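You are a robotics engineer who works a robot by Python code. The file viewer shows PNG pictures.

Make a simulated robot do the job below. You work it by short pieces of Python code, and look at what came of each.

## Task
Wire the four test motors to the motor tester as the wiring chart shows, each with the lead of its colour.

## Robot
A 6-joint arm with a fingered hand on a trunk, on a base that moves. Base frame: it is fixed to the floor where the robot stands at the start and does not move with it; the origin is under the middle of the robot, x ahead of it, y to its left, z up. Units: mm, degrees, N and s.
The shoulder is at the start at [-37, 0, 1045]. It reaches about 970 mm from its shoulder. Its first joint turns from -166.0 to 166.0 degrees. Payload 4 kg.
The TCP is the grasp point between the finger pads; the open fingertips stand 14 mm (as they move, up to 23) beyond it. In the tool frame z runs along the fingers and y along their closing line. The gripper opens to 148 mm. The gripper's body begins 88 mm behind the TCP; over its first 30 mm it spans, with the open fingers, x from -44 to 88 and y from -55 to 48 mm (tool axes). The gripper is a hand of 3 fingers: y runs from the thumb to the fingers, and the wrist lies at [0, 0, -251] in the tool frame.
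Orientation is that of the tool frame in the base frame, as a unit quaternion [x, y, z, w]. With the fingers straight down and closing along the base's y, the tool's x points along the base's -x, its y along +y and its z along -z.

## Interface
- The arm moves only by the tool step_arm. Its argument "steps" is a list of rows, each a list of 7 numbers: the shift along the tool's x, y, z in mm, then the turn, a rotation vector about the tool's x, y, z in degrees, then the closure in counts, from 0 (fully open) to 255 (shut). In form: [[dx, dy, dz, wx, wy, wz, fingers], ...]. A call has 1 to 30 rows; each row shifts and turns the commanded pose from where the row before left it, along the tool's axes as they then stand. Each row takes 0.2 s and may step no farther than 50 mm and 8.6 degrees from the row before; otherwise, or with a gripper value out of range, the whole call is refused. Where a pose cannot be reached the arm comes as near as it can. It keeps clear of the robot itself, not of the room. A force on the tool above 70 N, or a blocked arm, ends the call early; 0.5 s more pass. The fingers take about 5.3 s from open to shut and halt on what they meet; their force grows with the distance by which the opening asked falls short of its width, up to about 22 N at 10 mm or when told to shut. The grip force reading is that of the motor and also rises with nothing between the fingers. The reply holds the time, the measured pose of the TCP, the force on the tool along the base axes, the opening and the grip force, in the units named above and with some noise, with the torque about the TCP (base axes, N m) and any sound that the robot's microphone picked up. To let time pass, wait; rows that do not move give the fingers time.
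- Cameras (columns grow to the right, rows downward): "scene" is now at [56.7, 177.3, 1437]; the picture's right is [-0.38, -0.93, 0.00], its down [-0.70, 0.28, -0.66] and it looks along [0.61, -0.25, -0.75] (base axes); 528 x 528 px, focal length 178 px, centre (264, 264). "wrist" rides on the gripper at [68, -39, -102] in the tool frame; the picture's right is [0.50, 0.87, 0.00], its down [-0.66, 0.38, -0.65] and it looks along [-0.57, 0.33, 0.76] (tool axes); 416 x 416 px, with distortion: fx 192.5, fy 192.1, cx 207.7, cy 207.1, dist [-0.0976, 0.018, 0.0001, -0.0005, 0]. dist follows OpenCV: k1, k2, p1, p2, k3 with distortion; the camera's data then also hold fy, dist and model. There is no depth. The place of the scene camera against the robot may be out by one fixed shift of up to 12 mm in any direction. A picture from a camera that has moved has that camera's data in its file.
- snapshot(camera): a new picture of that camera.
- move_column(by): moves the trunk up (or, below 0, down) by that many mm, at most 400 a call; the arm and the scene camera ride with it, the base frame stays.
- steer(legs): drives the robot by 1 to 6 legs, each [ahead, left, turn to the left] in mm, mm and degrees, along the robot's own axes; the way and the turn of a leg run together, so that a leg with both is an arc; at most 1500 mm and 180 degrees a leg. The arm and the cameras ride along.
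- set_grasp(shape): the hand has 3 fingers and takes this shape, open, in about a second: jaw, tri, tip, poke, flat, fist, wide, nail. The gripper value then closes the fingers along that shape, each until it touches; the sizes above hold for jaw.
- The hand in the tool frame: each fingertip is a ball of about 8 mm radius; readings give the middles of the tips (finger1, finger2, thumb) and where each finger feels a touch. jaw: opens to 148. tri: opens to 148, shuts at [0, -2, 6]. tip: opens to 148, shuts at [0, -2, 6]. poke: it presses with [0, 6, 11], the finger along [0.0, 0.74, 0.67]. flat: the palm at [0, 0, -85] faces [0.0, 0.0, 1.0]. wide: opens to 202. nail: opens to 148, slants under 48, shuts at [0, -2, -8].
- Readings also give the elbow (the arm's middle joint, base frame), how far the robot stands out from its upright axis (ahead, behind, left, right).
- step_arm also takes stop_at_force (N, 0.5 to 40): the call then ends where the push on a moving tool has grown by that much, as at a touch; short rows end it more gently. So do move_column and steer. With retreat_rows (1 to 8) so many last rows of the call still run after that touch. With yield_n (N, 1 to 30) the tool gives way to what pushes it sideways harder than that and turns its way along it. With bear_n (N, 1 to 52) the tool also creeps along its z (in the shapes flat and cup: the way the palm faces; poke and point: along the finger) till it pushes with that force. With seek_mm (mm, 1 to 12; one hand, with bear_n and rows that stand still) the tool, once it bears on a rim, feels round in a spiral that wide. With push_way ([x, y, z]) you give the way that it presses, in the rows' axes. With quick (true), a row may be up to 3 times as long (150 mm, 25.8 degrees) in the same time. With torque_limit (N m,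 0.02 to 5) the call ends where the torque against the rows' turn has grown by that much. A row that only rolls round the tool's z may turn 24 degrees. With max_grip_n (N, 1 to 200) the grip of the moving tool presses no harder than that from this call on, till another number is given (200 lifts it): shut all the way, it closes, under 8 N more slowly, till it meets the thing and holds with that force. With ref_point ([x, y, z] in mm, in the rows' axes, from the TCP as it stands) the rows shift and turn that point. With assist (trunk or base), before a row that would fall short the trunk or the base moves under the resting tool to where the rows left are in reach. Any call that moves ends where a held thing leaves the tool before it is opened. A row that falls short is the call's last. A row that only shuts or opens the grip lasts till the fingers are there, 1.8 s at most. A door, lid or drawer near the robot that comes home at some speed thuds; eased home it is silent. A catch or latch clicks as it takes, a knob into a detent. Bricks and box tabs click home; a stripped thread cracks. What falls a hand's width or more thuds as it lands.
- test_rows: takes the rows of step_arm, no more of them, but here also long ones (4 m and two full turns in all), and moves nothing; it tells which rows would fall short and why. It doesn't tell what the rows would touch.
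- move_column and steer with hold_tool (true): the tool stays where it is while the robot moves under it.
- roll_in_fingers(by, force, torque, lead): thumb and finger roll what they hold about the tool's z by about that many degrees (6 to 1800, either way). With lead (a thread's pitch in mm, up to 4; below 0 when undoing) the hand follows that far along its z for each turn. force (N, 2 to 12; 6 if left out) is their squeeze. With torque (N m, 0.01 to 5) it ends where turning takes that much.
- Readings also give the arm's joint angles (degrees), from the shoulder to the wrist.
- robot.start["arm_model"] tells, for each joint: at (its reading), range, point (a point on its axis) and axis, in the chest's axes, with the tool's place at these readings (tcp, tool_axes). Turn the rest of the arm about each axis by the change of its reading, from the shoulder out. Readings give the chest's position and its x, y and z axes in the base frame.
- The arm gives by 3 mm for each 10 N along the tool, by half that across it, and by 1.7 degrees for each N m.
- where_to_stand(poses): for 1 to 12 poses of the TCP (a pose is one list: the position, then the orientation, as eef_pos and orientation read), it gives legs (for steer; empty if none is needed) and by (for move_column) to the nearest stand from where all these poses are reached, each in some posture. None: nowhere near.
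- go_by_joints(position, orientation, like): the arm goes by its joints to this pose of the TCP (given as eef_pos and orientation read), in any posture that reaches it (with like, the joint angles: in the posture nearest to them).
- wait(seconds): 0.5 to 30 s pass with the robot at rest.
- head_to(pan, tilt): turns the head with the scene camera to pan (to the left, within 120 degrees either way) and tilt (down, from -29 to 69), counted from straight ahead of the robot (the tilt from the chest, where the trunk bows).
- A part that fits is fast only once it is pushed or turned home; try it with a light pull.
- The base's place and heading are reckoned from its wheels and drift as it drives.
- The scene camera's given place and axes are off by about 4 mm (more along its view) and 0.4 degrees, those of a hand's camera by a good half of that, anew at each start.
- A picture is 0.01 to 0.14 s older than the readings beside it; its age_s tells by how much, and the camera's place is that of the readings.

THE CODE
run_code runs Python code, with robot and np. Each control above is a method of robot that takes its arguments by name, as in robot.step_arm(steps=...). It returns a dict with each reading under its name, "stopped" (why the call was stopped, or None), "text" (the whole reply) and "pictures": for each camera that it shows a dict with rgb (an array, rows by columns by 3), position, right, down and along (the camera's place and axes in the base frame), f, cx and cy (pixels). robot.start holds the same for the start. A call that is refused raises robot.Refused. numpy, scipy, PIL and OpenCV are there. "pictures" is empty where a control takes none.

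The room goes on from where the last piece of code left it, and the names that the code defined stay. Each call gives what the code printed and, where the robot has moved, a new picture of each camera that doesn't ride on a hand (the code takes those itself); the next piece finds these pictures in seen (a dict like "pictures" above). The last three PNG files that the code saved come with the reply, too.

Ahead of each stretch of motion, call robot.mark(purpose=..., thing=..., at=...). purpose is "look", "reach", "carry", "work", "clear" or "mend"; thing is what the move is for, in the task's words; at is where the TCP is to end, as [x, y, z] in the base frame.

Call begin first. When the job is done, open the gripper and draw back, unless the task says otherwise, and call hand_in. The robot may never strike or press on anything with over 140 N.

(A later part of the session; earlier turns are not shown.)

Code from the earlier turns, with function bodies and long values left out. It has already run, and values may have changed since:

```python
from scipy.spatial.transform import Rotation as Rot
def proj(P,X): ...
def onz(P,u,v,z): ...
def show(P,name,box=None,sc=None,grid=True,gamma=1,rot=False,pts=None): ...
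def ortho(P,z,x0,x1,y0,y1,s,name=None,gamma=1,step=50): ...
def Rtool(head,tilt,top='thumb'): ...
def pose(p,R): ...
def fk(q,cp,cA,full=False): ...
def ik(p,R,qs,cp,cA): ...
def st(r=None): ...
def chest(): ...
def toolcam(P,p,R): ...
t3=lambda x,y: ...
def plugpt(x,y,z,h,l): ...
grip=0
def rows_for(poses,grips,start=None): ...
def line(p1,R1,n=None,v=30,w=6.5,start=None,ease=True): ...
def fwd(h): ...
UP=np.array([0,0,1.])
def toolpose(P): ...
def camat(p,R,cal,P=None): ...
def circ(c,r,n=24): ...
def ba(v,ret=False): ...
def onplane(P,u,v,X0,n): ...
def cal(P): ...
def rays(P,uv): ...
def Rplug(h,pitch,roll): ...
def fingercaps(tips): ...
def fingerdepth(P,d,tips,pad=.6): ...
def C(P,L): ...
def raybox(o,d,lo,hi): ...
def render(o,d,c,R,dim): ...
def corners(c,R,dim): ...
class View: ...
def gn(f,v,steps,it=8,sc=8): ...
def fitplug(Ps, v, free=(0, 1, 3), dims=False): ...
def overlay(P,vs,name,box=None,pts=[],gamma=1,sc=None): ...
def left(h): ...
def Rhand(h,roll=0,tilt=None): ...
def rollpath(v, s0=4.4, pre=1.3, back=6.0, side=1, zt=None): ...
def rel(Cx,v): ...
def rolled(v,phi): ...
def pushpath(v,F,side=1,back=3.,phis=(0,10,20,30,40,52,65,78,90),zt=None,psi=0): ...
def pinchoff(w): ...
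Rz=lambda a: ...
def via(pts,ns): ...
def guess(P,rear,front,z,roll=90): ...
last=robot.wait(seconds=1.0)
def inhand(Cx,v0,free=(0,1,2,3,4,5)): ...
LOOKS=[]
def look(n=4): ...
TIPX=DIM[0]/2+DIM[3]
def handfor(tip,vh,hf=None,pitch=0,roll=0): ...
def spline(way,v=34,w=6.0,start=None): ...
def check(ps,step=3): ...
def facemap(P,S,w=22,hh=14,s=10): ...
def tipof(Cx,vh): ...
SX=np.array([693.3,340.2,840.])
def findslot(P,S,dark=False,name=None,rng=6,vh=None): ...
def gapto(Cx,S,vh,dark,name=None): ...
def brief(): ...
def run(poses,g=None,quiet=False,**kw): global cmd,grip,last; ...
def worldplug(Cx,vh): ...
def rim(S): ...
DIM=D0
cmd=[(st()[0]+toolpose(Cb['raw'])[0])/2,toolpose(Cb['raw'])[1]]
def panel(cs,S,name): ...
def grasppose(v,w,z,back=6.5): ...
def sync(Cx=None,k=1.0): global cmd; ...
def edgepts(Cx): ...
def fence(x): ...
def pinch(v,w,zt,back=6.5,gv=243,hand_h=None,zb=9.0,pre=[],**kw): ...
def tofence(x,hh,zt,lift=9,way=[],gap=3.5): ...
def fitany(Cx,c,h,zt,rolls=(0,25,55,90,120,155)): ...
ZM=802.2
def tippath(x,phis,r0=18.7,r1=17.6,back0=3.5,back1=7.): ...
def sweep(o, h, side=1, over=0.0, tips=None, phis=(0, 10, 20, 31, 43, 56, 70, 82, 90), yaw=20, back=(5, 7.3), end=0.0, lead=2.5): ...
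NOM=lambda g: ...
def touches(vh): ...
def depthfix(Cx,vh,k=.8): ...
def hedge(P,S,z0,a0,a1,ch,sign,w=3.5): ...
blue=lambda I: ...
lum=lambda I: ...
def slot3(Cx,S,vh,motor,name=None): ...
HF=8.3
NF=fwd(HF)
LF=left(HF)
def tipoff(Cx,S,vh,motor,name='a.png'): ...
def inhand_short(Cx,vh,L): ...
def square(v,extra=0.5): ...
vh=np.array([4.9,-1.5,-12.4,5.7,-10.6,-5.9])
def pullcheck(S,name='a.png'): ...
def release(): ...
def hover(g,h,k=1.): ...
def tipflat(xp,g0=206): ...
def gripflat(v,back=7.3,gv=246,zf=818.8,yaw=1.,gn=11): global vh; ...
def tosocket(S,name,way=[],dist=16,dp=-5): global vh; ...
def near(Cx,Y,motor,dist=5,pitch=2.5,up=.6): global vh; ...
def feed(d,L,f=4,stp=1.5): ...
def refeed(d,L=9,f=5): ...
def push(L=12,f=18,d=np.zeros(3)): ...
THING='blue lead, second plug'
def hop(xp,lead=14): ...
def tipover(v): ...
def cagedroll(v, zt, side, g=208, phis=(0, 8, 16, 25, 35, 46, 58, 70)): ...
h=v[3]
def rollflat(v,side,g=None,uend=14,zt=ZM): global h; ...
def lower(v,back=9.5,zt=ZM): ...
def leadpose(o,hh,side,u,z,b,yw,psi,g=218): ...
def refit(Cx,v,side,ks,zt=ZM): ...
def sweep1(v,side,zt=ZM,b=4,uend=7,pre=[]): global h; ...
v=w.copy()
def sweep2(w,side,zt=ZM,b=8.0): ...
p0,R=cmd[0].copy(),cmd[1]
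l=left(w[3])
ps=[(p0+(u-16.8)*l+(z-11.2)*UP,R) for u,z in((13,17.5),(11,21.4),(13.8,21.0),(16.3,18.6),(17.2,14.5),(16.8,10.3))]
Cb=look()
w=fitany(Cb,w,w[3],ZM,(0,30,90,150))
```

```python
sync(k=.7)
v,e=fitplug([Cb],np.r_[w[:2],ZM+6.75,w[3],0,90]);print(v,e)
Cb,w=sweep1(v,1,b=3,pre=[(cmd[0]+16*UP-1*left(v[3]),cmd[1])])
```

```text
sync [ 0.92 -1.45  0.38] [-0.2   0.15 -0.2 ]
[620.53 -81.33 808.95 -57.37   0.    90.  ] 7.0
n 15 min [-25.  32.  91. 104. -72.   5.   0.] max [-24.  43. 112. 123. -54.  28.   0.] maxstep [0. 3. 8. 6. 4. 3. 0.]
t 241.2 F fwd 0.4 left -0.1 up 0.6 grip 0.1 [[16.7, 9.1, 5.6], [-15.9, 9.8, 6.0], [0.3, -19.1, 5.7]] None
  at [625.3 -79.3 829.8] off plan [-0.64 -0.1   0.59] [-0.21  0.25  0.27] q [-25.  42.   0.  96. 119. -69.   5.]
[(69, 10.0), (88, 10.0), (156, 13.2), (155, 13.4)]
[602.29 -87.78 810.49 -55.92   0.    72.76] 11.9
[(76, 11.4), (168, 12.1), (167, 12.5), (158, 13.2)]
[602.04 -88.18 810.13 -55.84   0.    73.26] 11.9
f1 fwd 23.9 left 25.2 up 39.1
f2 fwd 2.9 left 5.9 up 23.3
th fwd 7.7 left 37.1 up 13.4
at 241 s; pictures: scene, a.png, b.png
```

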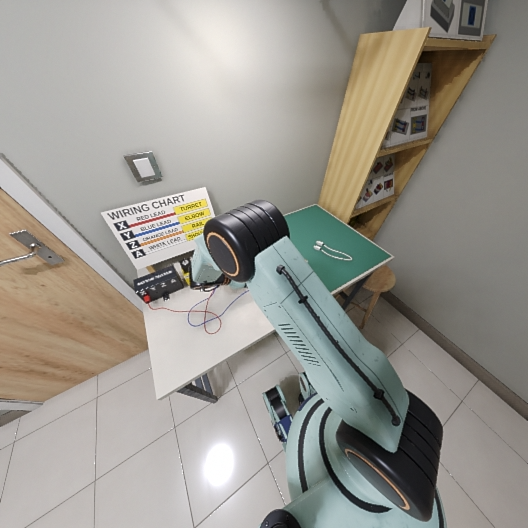

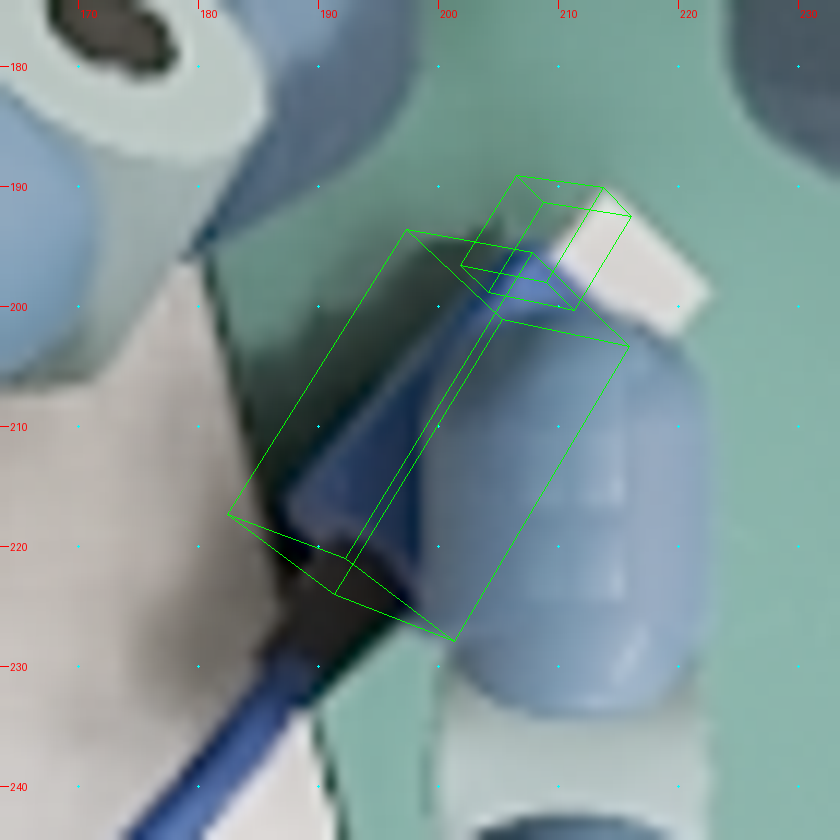

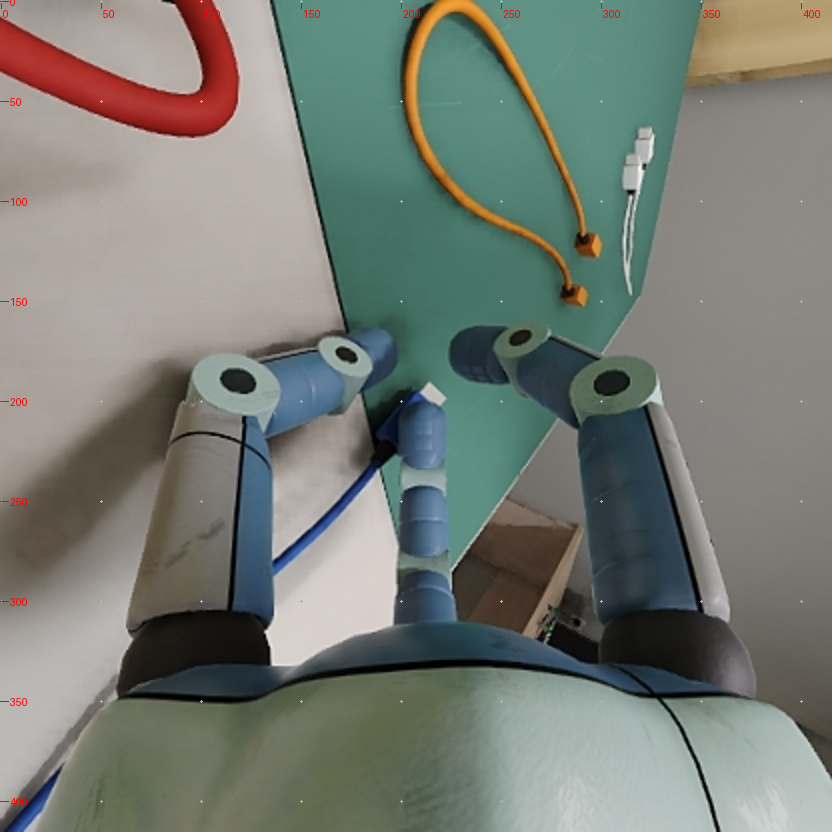

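```python
print(Cb['position'])
hz=lambda a:DIM[1]/2*abs(np.sin(np.radians(a)))+DIM[2]/2*abs(np.cos(np.radians(a)))
def bladefit(Cx,uv,hh,rolls,zt=ZM):
    fs=[]
    for a in rolls:
        for dh in (0,-10):
            t=onz(Cx,*uv,zt+hz(a)+1.3);c=t-(TIPX-3)*fwd(hh+dh);fs.append(fitplug([Cx],[c[0],c[1],zt+hz(a),hh+dh,0,a],free=(0,1,3,5)))
    fs.sort(key=lambda a:a[1]);print([(round(f[0][3]),round(f[0][5]),f[1]) for f in fs]);v=fs[0][0]
    d=v[:3]-Cx['position'];v[:3]+=d*(zt+hz(v[5])-v[2])/d[2];v,e=fitplug([Cx],v,free=(0,1,3,5));print(v,e);return v
w=bladefit(Cb,(216.3,196.8),-60,(120,140,160,180));overlay(Cb,[w],'a.png',gamma=.6);rel(Cb,w)
```

```text
[686.64   8.78 897.48]
[(-60, 183, 10.4), (-60, 184, 10.6), (-61, 178, 10.9), (-61, 179, 11.0), (-62, 175, 11.2), (-62, 178, 11.3), (-58, 73, 11.4), (-60, 76, 12.0)]
[598.91 -91.21 808.16 -58.85   0.   170.07] 12.6
f1 fwd 21.4 left 31.1 up 39.1
f2 fwd 1.4 left 10.7 up 23.3
th fwd 4.6 left 42.2 up 13.4
at 241 s; pictures: a.png
```

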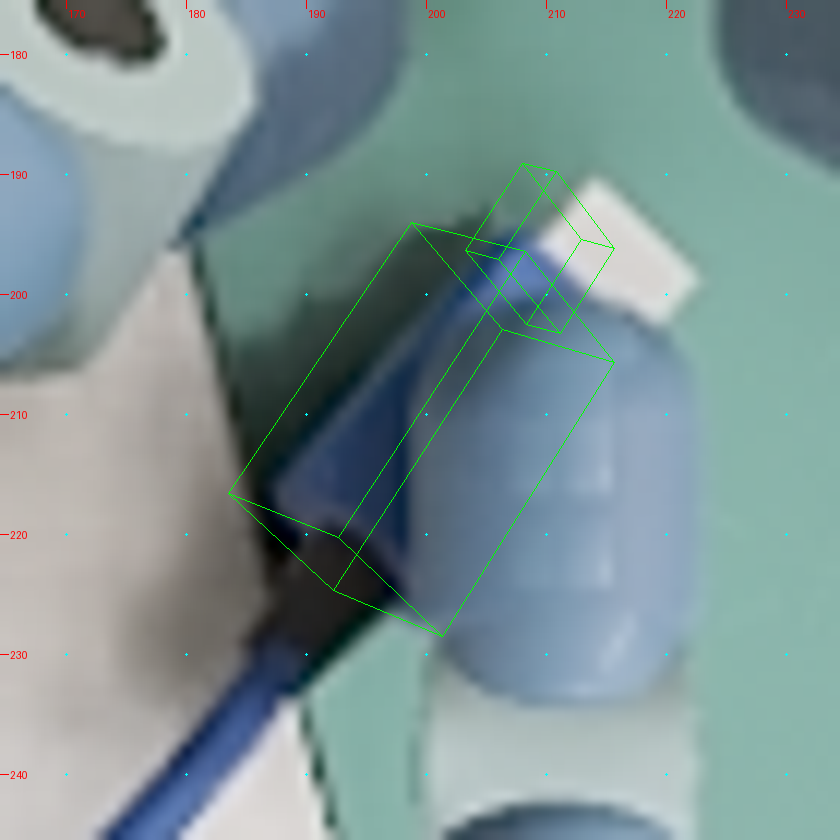

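```python
from scipy.optimize import least_squares
PT=dict(tl=[TIPX,4.6,1.65],tr=[TIPX,-4.6,1.65],fl=[11.4,6.4,5.3],fr=[11.4,-6.4,5.3],rl=[-11.4,6.4,5.3],rr=[-11.4,-6.4,5.3],se=[-23,0,0])
def ptfit(Cx,pts,v0,zt=ZM):
    def mk(x): return np.array([x[0],x[1],zt+hz(x[3]),x[2],0,x[3]])
    def f(x):
        v=mk(x);return np.concatenate([(proj(Cx,v[:3]+Rplug(*v[3:6])@PT[k])-uv)*(.4 if k=='se' else 1) for k,uv in pts.items()])
    r=least_squares(f,[v0[0],v0[1],v0[3],v0[5]]);print(mk(r.x),np.round(r.fun,1));return mk(r.x)
w=ptfit(Cb,dict(tl=(214,190.6),tr=(222.4,198.7),fl=(207,194.8),rl=(187.5,215.5),se=(187.5,230.5)),[601,-92,0,-62,0,-35]);overlay(Cb,[w],'a.png',gamma=.6);rel(Cb,w)
```

```text
[598.58 -92.78 810.82 -69.27   0.   -60.95] [-1.3  1.2 -1.1 -0.8 -0.6  0.1  2.3 -1.  -0.3  0.8]
f1 fwd 14.1 left 35.3 up 39.1
f2 fwd -1.9 left 11.6 up 23.3
th fwd -4.4 left 43.2 up 13.4
at 241 s; pictures: a.png
```

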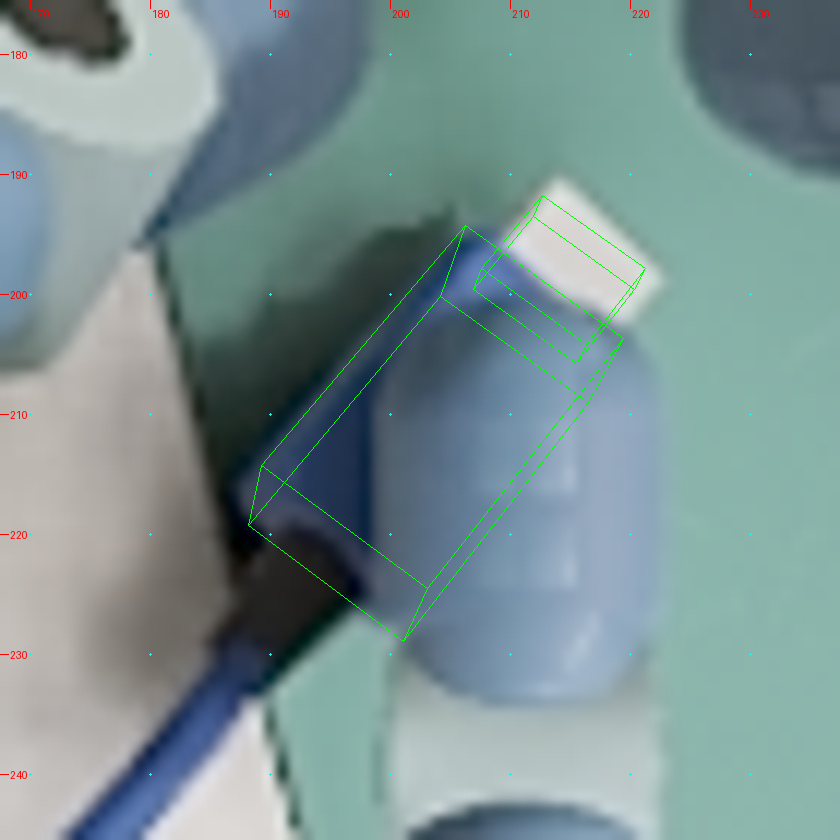

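```python
p0,R=cmd[0].copy(),cmd[1];l=-left(-67)-.1*fwd(-67)
run([(p0+3.3*l+.2*UP,R),(p0+6.7*l+.2*UP,R),(p0+10*l,R),(p0+13.5*l-.3*UP,R)])
Cb=look();show(Cb,'a.png',(165,165,235,235),12,gamma=.6)
```

```text
t 242.5 F fwd -0.3 left -0.8 up 0.3 grip 0.1 [[16.7, 9.1, 5.6], [-15.9, 9.8, 6.0], [0.3, -19.1, 5.7]] None
  at [612.8 -84.2 830.1] off plan [-0.19 -0.96  1.19] [-0.27  0.33  0.1 ] q [-25.  40.   0. 100. 118. -68.   7.]
at 243 s; pictures: scene, a.png
```

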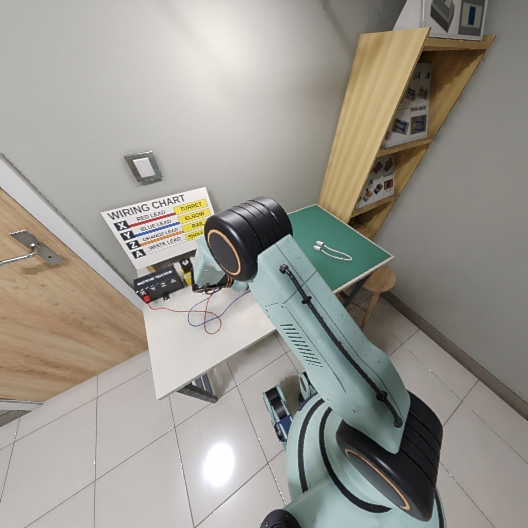

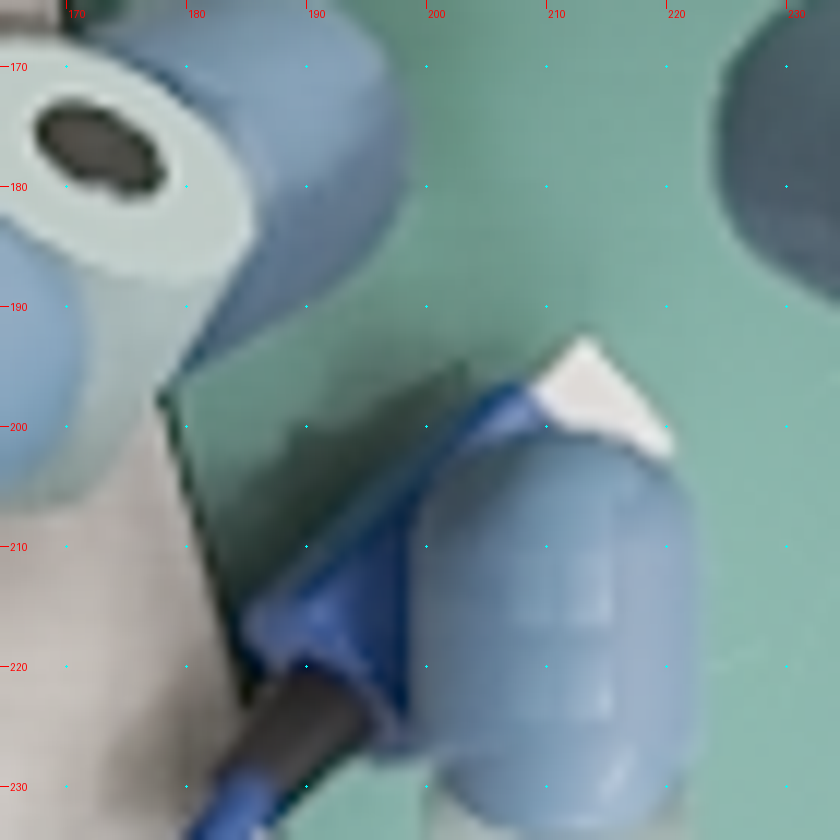

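```python
w=ptfit(Cb,dict(tl=(213.3,192.8),tr=(221,202),fl=(206.5,196.5),se=(184.5,231)),[588,-98,0,-72,0,-45])
v=np.r_[(w[:3]+5*left(w[3]))[:2],ZM+6.75,w[3],0,90];o=np.r_[v[:2],ZM]+5.6*left(v[3])
s=leadpose(o,v[3],-1,-25.5,26,3,20,0)
robot.mark(purpose='mend',thing=THING+' (tip it the other way)',at=s[0].tolist())
ps=spline([(cmd[0]+12*UP,Rhand(-62,roll=-6)),s],v=16,w=6);assert check(ps);run(ps)
Cb=look();sync();v=fitany(Cb,v,v[3],ZM,(90,0));overlay(Cb,[v],'a.png',gamma=.6);rel(Cb,v);show(Cb,'b.png')
```

```text
[585.56 -93.79 810.97 -76.17   0.   -52.34] [-0.4  1.1 -0.4 -0.9  0.8 -0.3 -0.2  0.3]
n 8 min [-25.  26. 101.  94. -66.   9.   0.] max [-25.  39. 128. 117. -52.  38.   0.] maxstep [0. 3. 5. 4. 4. 6. 0.]
t 244.5 F fwd 0.5 left 0.2 up 0.1 grip 0.1 [[16.7, 9.1, 5.6], [-15.9, 9.8, 6.0], [0.3, -19.1, 5.7]] None
  at [ 557.1 -105.3  839.1] off plan [-0.85 -0.26 -0.01] [-0.06 -0.13 -0.01] q [-25.  26.   0. 128.  94. -52.  38.]
sync [-0.71  0.03 -0.44] [-0.3  -0.01  0.02]
[(92, 10.6), (-11, 13.8)]
[591.83 -92.23 809.17 -71.74   0.    91.7 ] 10.8
f1 fwd 17.1 left -31.6 up 48.7
f2 fwd 4.1 left -52.9 up 27.7
th fwd -5.3 left -21.1 up 27.5
at 245 s; pictures: scene, a.png, b.png
```

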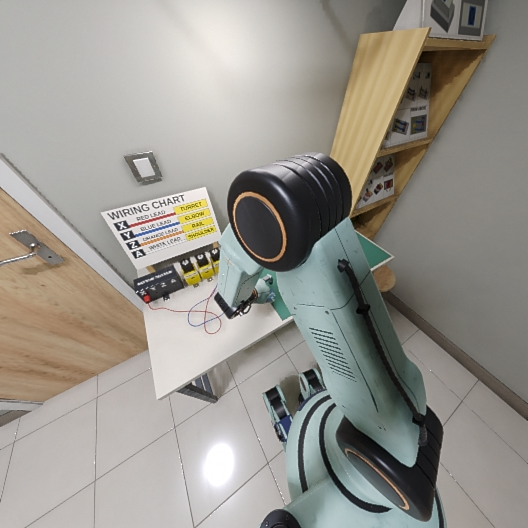

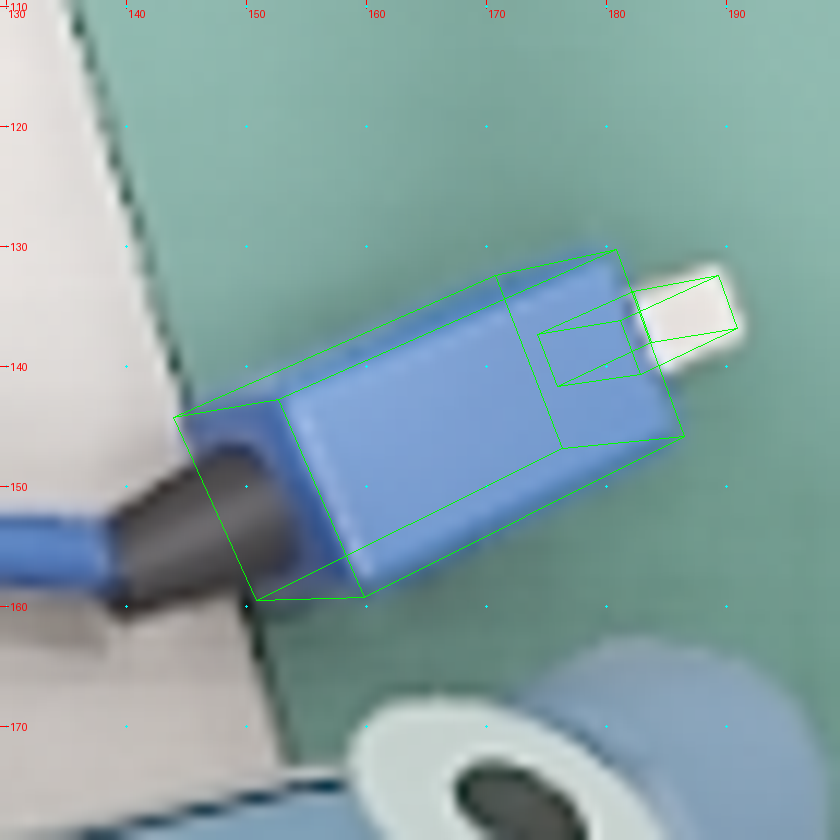

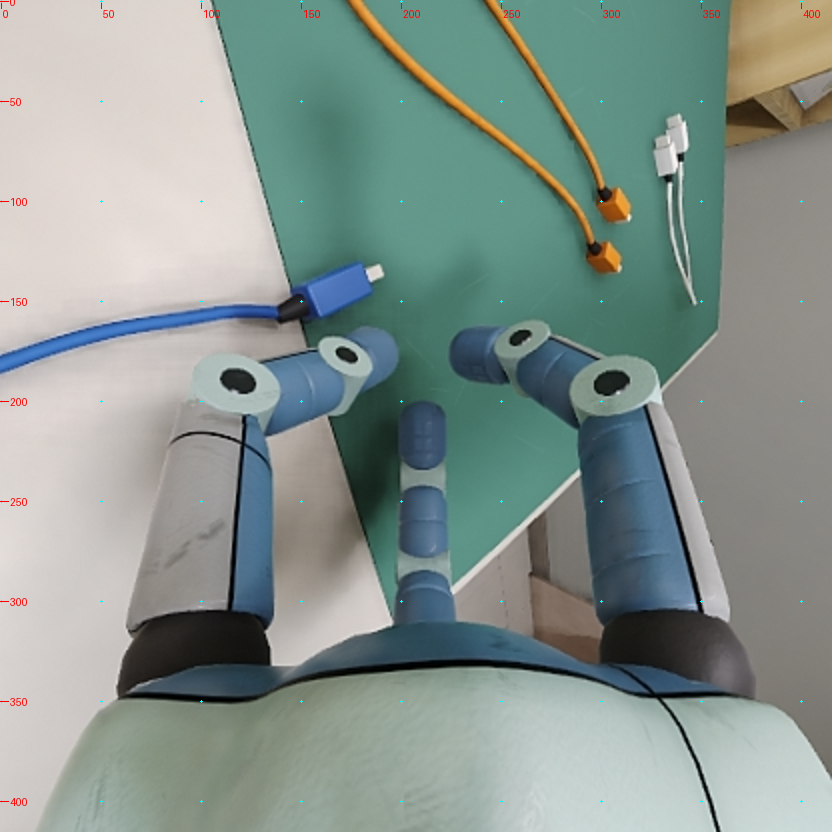

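```python
def sweep1(v,side,zt=ZM,b=3,uend=7,pre=[],dz=0):
    global h
    h=hh=v[3];o=np.r_[v[:2],zt]-side*5.6*left(hh);ps=[leadpose(o,hh,side,-25.5,10,b,20,0)]
    for phi in (3,12,22,33,45,57,70):
        f=np.radians(phi);a=np.interp(phi,[0,16,45,70],[10,12,11,9]);sl=np.interp(phi,[0,40],[-1,1.5])
        ps.append(leadpose(o,hh,side,-19.4*np.cos(f)+a*np.sin(f)+sl,min(21.2+dz,19.4*np.sin(f)+a*np.cos(f)),b,20*np.interp(phi,[25,90],[1,.3]),-np.interp(phi,[5,60],[0,16])))
    ps.append(leadpose(o,hh,side,uend,21.2+dz,b,8,-17))
    robot.mark(purpose='work',thing=THING+' (tip it flat)',at=ps[-1][0].tolist())
    if pre: ap=spline(pre+[(ps[0][0]+15*UP,ps[0][1]),ps[0]],v=14,w=6)
    else: ap=[(ps[0][0]+(cmd[0][2]-ps[0][0][2])*k*UP,ps[0][1]) for k in (.8,.3,0)] if Rot.from_matrix(cmd[1].T@ps[0][1]).magnitude()<.14 and np.linalg.norm((ps[0][0]-cmd[0])[:2])<7 else spline([(ps[0][0]+13*UP,ps[0][1]),ps[0]],v=14,w=6)
    assert check(ap+ps[1:]);k=3 if pre else 0
    run(ap+ps[1:],[grip]*k+[218]*(len(ap)+len(ps)-1-k),max_grip_n=200)
    Cx=look();return Cx,refit(Cx,v,side,(12,18,24),zt)
Cb,w=sweep1(v,-1,dz=-.3)
```

```text
n 11 min [-25.  26. 126.  79. -54.  40.   0.] max [-24.  31. 131.  87. -50.  63.   0.] maxstep [0. 1. 2. 3. 1. 5. 0.]
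t 247.2 F fwd 0.4 left -0.3 up 1.0 grip 0.1 [[16.7, 9.1, 5.6], [-15.9, 9.8, 6.0], [0.3, -19.1, 5.7]] None
  at [587.4 -95.9 829.8] off plan [ 0.63 -0.81  0.89] [-0.3  -0.07  0.01] q [-25.  30.   0. 126.  85. -54.  63.]
[(108, 3.7), (4, 3.8), (58, 8.8), (58, 9.5)]
[607.41 -87.95 810.36 -62.29   0.   108.97] 3.8
[(30, 4.6), (30, 4.7), (3, 5.1), (131, 9.5)]
[606.48 -89.09 810.44 -52.13   0.    30.26] 4.6
[(76, 7.5), (39, 7.8), (61, 7.8), (-39, 8.6)]
[ 616.86  -81.18  810.11 -101.5     0.    102.63] 8.8
f1 fwd 12.3 left -24.1 up 39.1
f2 fwd -5.3 left -33.7 up 13.3
th fwd -5.2 left -2.0 up 22.7
at 247 s; pictures: scene, a.png, b.png
```

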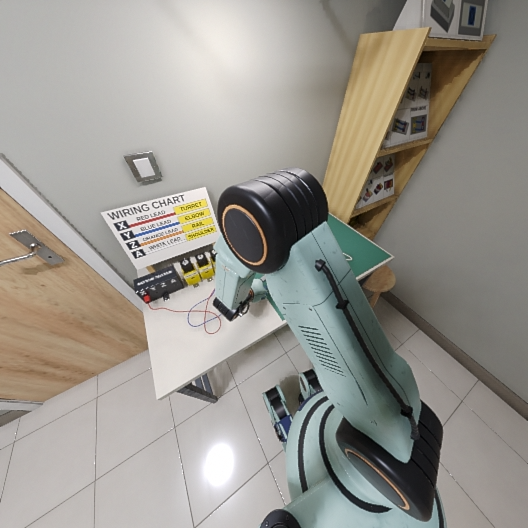

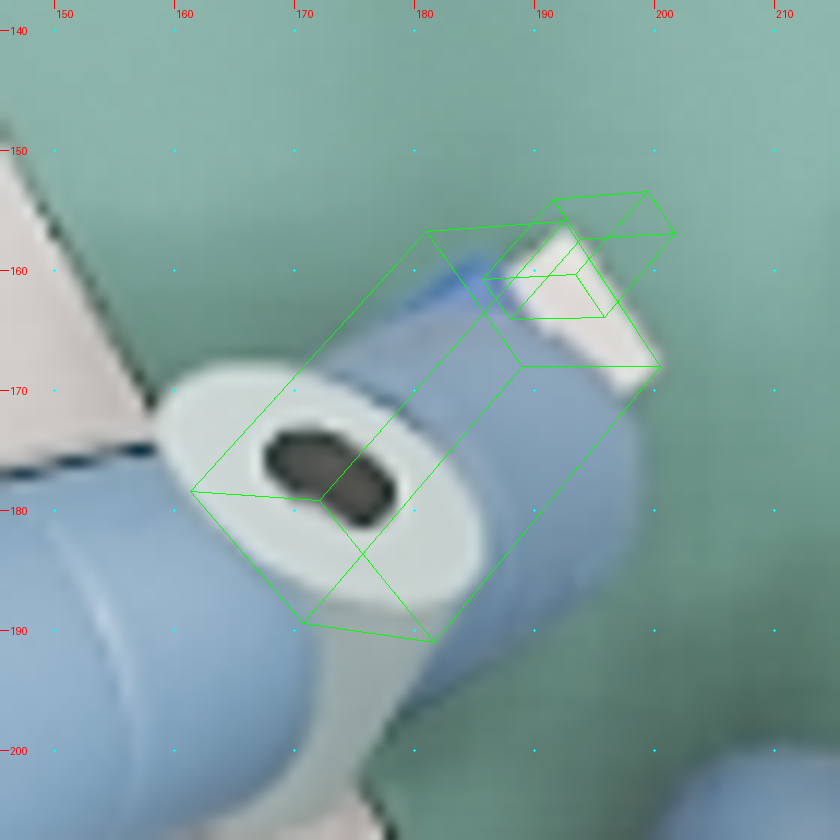

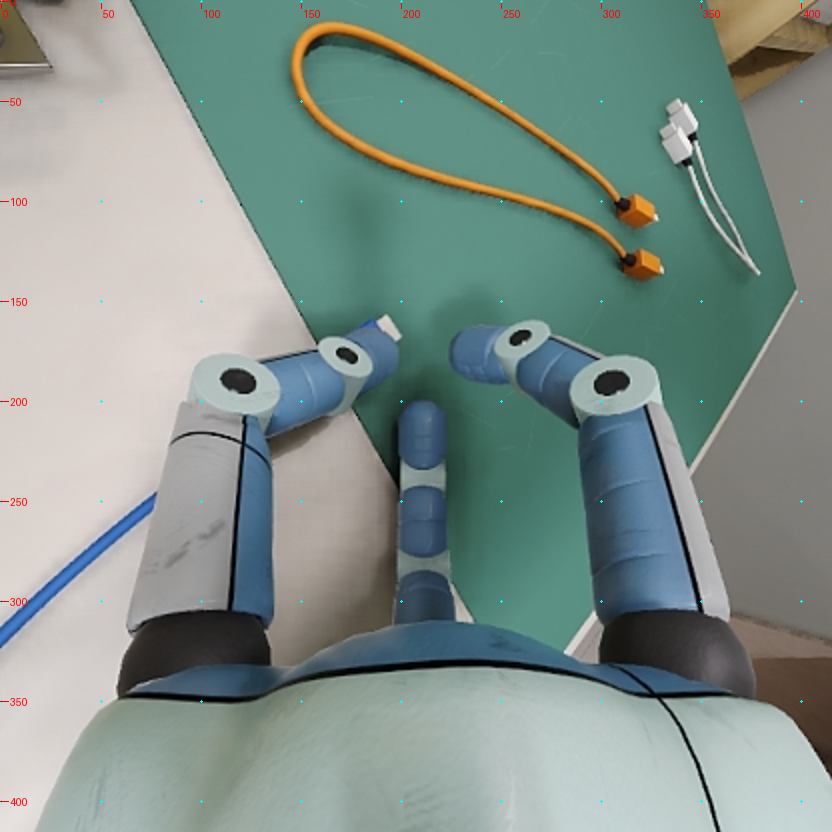

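```python
w0=ptfit(Cb,dict(tl=(192.8,156.6),tr=(200.3,167.5),fl=(185.3,159.3)),[607,-88,0,-70,0,3])
t=onz(Cb,196.6,162,ZM+7.3)
for hh in (-75,-70,-65):
    print(fitplug([Cb],np.r_[(t-TIPX*fwd(hh))[:2],ZM+5.7,hh,0,2]))
w=fitplug([Cb],np.r_[(t-TIPX*fwd(-70))[:2],ZM+5.7,-70,0,2])[0];overlay(Cb,[w],'a.png',gamma=.6);rel(Cb,w);print(toolpose(Cb['raw'])[0]-cmd[0])
```

```text
[605.95 -84.76 808.13 -72.82   0.    -2.89] [-0.   0.6 -0.2 -0.4  0.2 -0.2]
(array([605.84, -85.15, 807.9 , -72.02,   0.  ,   2.  ]), 4.1)
(array([606.08, -85.06, 807.9 , -72.68,   0.  ,   2.  ]), 4.2)
(array([605.54, -85.29, 807.9 , -71.47,   0.  ,   2.  ]), 4.0)
f1 fwd 19.6 left -21.1 up 39.1
f2 fwd 4.0 left -33.8 up 13.3
th fwd -1.6 left -2.5 up 22.7
[ 0.07  0.96 -0.63]
at 247 s; pictures: a.png
```

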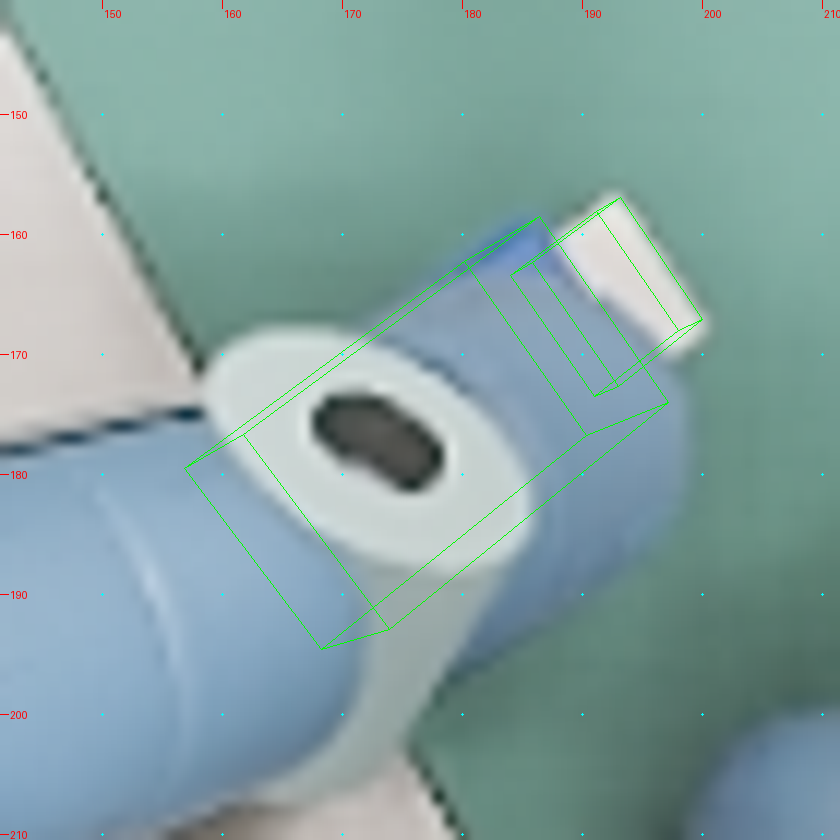

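```python
def sweep2(w,side,zt=ZM,b=8.0):
    Cx=LOOKS[-1];hh=w[3];o=np.r_[w[:2],zt];off=toolpose(Cx['raw'])[0]-cmd[0];off[2]=.3*(off[2]+st()[0][2]-cmd[0][2])
    T=((2,22,b-3,6,-21,224),(7.5,22,b-1,2,-22,224),(12,21.8,b,0,-22,224),(15.5,20.2,b,0,-18.5,218),(17.3,16.5,b,0,-12.5,218),(17.4,12.8,b,0,-6,218),(16.8,9.6,b,0,0,218))
    ps=[leadpose(o-off,hh,side,*t) for t in T]
    assert check(ps);run(ps,[t[-1] for t in T])
    Cx=look();w=fitany(Cx,w,hh,zt,(0,30,90,150));overlay(Cx,[w],'b.png',gamma=.6);rel(Cx,w);return Cx,w
Cb,w=sweep2(w,-1)
```

```text
n 7 min [-26.  31. 107.  85. -60.  29.   0.] max [-25.  36. 125. 115. -55.  68.   0.] maxstep [ 0.  2.  4.  6.  3. 11.  0.]
t 249.1 F fwd 0.1 left 0.6 up -0.1 grip 0.0 [[16.1, 9.5, 6.2], [-16.5, 8.7, 6.1], [0.3, -19.1, 5.7]] None
  at [605.9 -80.2 824.7] off plan [ 1.16 -0.2   2.07] [ 0.2   0.33 -0.01] q [-25.  36.   0. 106. 115. -60.  28.]
[(15, 7.9), (196, 8.1), (16, 8.2), (100, 10.5)]
[608.16 -86.53 809.4  -68.12   0.    16.06] 8.0
f1 fwd 10.8 left -1.5 up 30.7
f2 fwd -9.6 left -15.6 up 9.6
th fwd -7.0 left 16.7 up 10.2
at 249 s; pictures: scene, b.png
```

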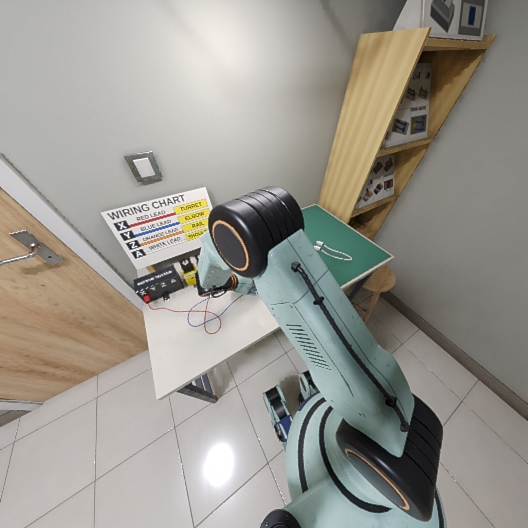

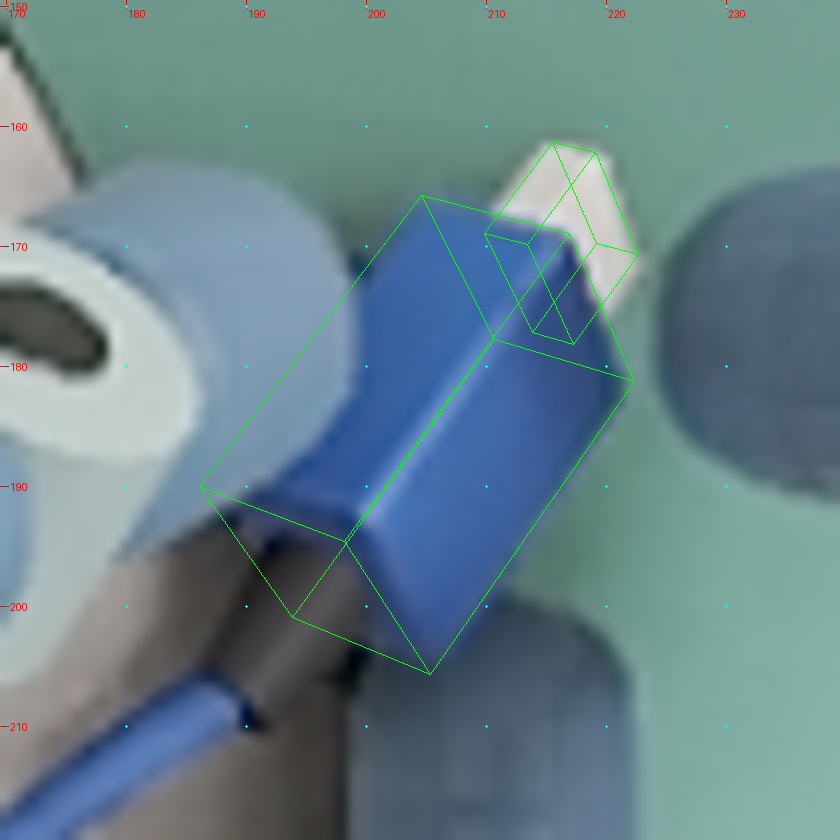

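```python
def closeon(v,dz=-1.8,gn=14,gv=250,d=np.zeros(3)):
    global vh
    p0,R=cmd[0].copy(),cmd[1];gf=p0+dz*UP+d
    robot.mark(purpose='reach',thing=THING,at=gf.tolist())
    run([(p0+.4*dz*UP+d,R)]+[(gf,R)]*3,gv,max_grip_n=gn)
    Cx=look();w,e=fitplug([Cx],np.r_[v[:2],ZM+5.6,v[3],0,0],free=(0,1,3,5));print(w,e);rel(Cx,w)
    p,Rr=toolpose(Cx['raw']);A=Rhand(0)@Rr.T;vh=np.r_[A@(w[:3]-p),Rot.from_matrix(A@Rplug(*w[3:6])).as_euler('ZYX',degrees=True)*[1,-1,1]];print('vh',vh,'free pitch',inhand(Cx,vh,free=(0,1,3,4,5))[1:],'raw',p)
    overlay(Cx,[w],'a.png',gamma=.7);return Cx
Cb=closeon(w)
```

```text
t 250.7 F fwd 0.2 left 0.1 up -0.2 grip 9.9 [[4.4, 2.8, 3.0], [-10.5, 9.6, 5.0], [-0.3, -13.4, 6.1]] [[1.6, 0.3, 8.5], [-7.6, 5.1, 5.3], [-2.1, -9.1, 5.5]]
  at [606.7 -80.8 822.4] off plan [ 1.96 -0.8   1.57] [0.04 0.3  0.09] q [-25.  36.   0. 106. 115. -60.  28.]
[608.36 -88.63 807.8  -66.79   0.    -1.11] 10.0
f1 fwd -2.4 left 0.2 up 23.0
f2 fwd -8.6 left -12.6 up 14.7
th fwd -7.1 left 12.4 up 11.8
vh [  8.14  -0.15 -13.34   5.75   0.05  -0.92] free pitch (array([  9.11,  -0.72, -13.34,   2.39,  -9.12,  -2.65]), 6.4) raw [606.11 -80.81 821.14]
at 251 s; pictures: scene, a.png
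```

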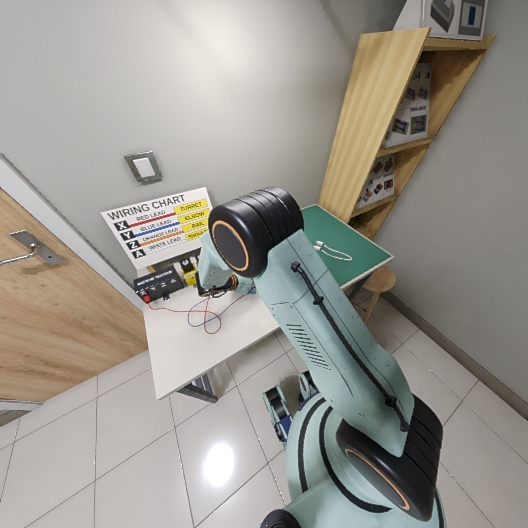

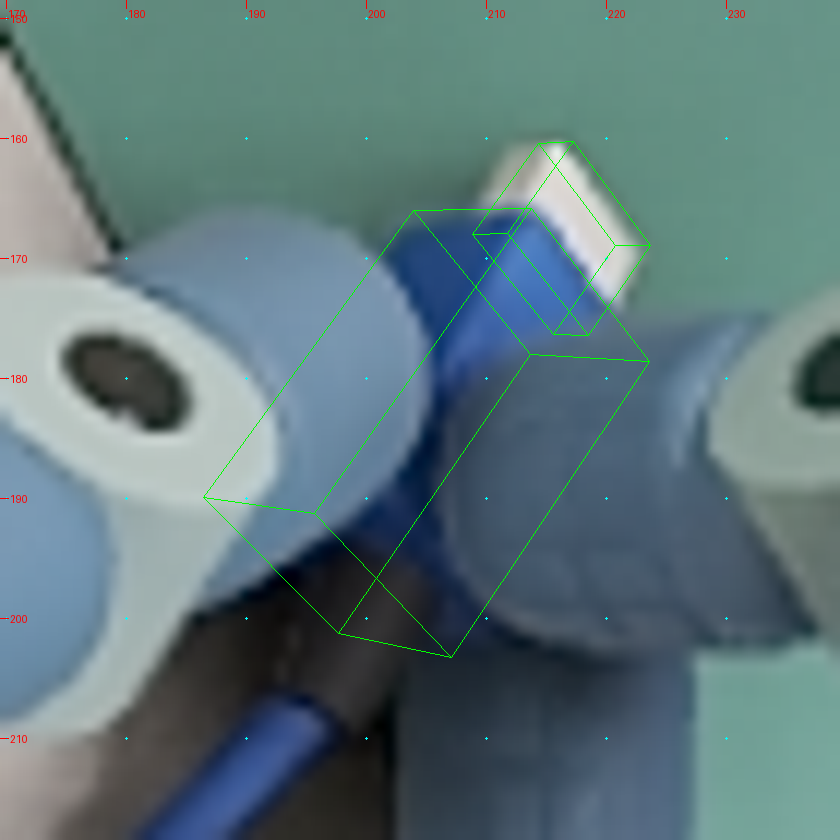

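```python
def tosocket(S,name,way=[],dist=16,pitch=-8,gn=11):
    global vh
    vh=vh.copy();vh[4]=pitch;vh[3]*=.7;vh[5]*=.5;pe,Re=handfor(S-dist*NF,vh)
    robot.mark(purpose='carry',thing=THING+' to '+name,at=pe.tolist())
    ps=spline([(cmd[0]+16*UP+2*LF,cmd[1])]+way+[(pe-10*NF+3*UP-6*LF,Re),(pe,Re)],v=32,w=6.5)
    assert check(ps)
    if len(ps)>30:
        run(ps[:15],max_grip_n=gn,quiet=True);ps=ps[15:] if not last['stopped'] else []
    if ps: run(ps,max_grip_n=gn)
    Cx=look();Q,vh,e=inhand(Cx,vh,free=(0,1,3,4,5));print('vh',vh,e);overlay(Q,[vh],'b.png',box=(170,135,255,220),gamma=.8);show(Cx,'c.png')
    return Cx
S=np.r_[(np.array(SX)-36.5*LF)[:2],840.15];h=HF;sync(k=.8)
Cb=tosocket(S,'tester socket Y',way=[(np.array([605,20,880.]),Rhand(-40)),(np.array([618,170,890.]),Rhand(-5,tilt=44))])
if not last['stopped']: Y,g=slot3(Cb,S,vh,False,'a.png')
```

```text
sync [ 1.66 -0.8   0.94] [-0.03  0.2   0.14]
n 19 min [-49.  24. 100.  67. -61.   9.   0.] max [-25.  41. 119. 115. -36.  28.   0.] maxstep [2. 4. 4. 5. 3. 4. 0.]
t 254.9 F fwd -0.1 left 0.5 up -0.3 grip 11.2 [[4.3, 2.5, 2.1], [-11.3, 8.0, 6.5], [-0.2, -14.7, 5.2]] [[1.6, -2.9, 8.7], [-8.7, 3.8, 5.1], [-2.7, -10.8, 7.0]]
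  at [653.7 298.9 849.2] off plan [ 0.08  0.75 -3.03] [-0.27  0.04 -0.36] q [-49.  42.   0. 100.  68. -44.  21.]
vh [  8.65  -1.08 -13.34   5.03  -7.43   0.92] 13.1
score 0.91 bottom -39.08 depth by z -0.6 by scale [3.5] slot [699.98 304.29 838.23] | gap fwd 15.7 left -1.3 up 2.1 angles [9.06 0.6  0.98] off cmd [ 0.98  2.31 -4.33]
at 255 s; pictures: scene, b.png, c.png, a.png
```

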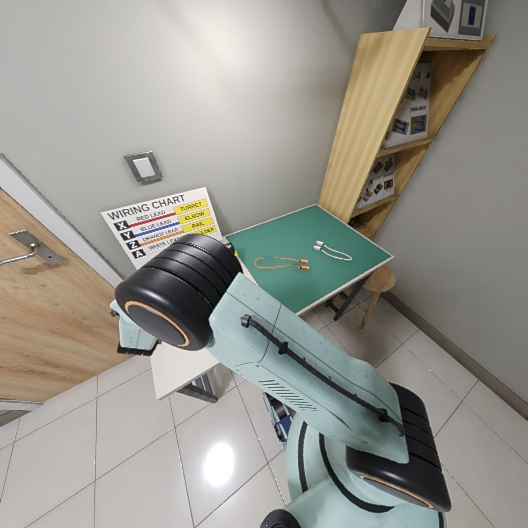

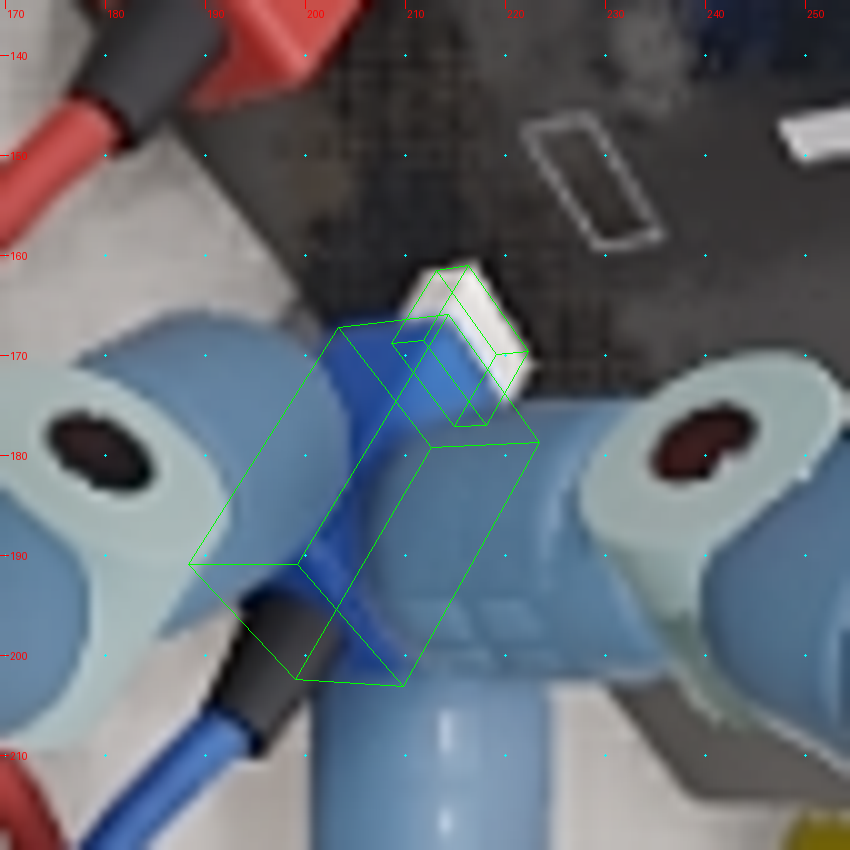

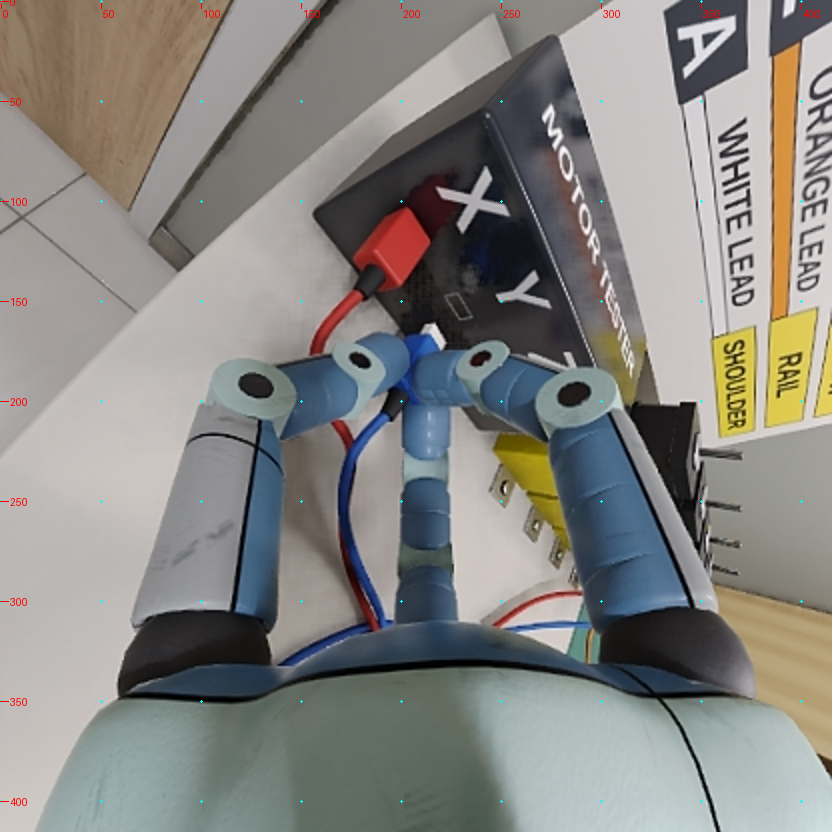

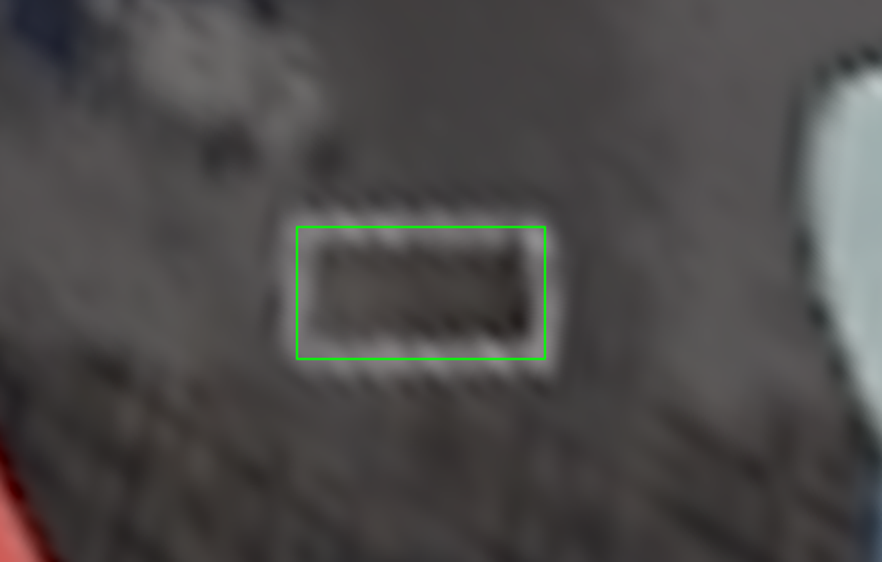

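```python
Cb,Y,g=near(Cb,Y,False,up=.3,pitch=2);d=tipoff(Cb,Y,vh,False,'c.png')
```

```text
t 255.8 F fwd 0.0 left 0.2 up -0.9 grip 10.8 [[4.3, 2.5, 2.1], [-11.3, 8.0, 6.5], [-0.2, -14.7, 5.2]] [[2.9, -2.5, 7.6], [-9.1, 3.6, 5.3], [-3.2, -9.7, 5.8]]
  at [663.2 298.  851.5] off plan [-0.84 -0.89 -2.41] [ 0.09  0.24 -0.08] q [-49.  43.   0.  98.  68. -45.  20.]
vh [  8.77  -1.12 -13.34   4.97  -7.76   1.53] 13.6
score 0.76 bottom -39.68 depth by z -2.6 by scale [1.7] slot [699.68 303.55 837.94] | gap fwd 5.6 left 0.9 up -1.6 angles [8.13 1.45 0.86] off cmd [ 0.16  0.65 -3.1 ]
score 0.76 seen offset left 5.7 up 4.5 | per mm of gap: left 0.83 up 1.07 | reading gap 5.6 tip z 839.5 angles [7.67 1.16 0.72]
at 256 s; pictures: scene, b.png, a.png, c.png
```

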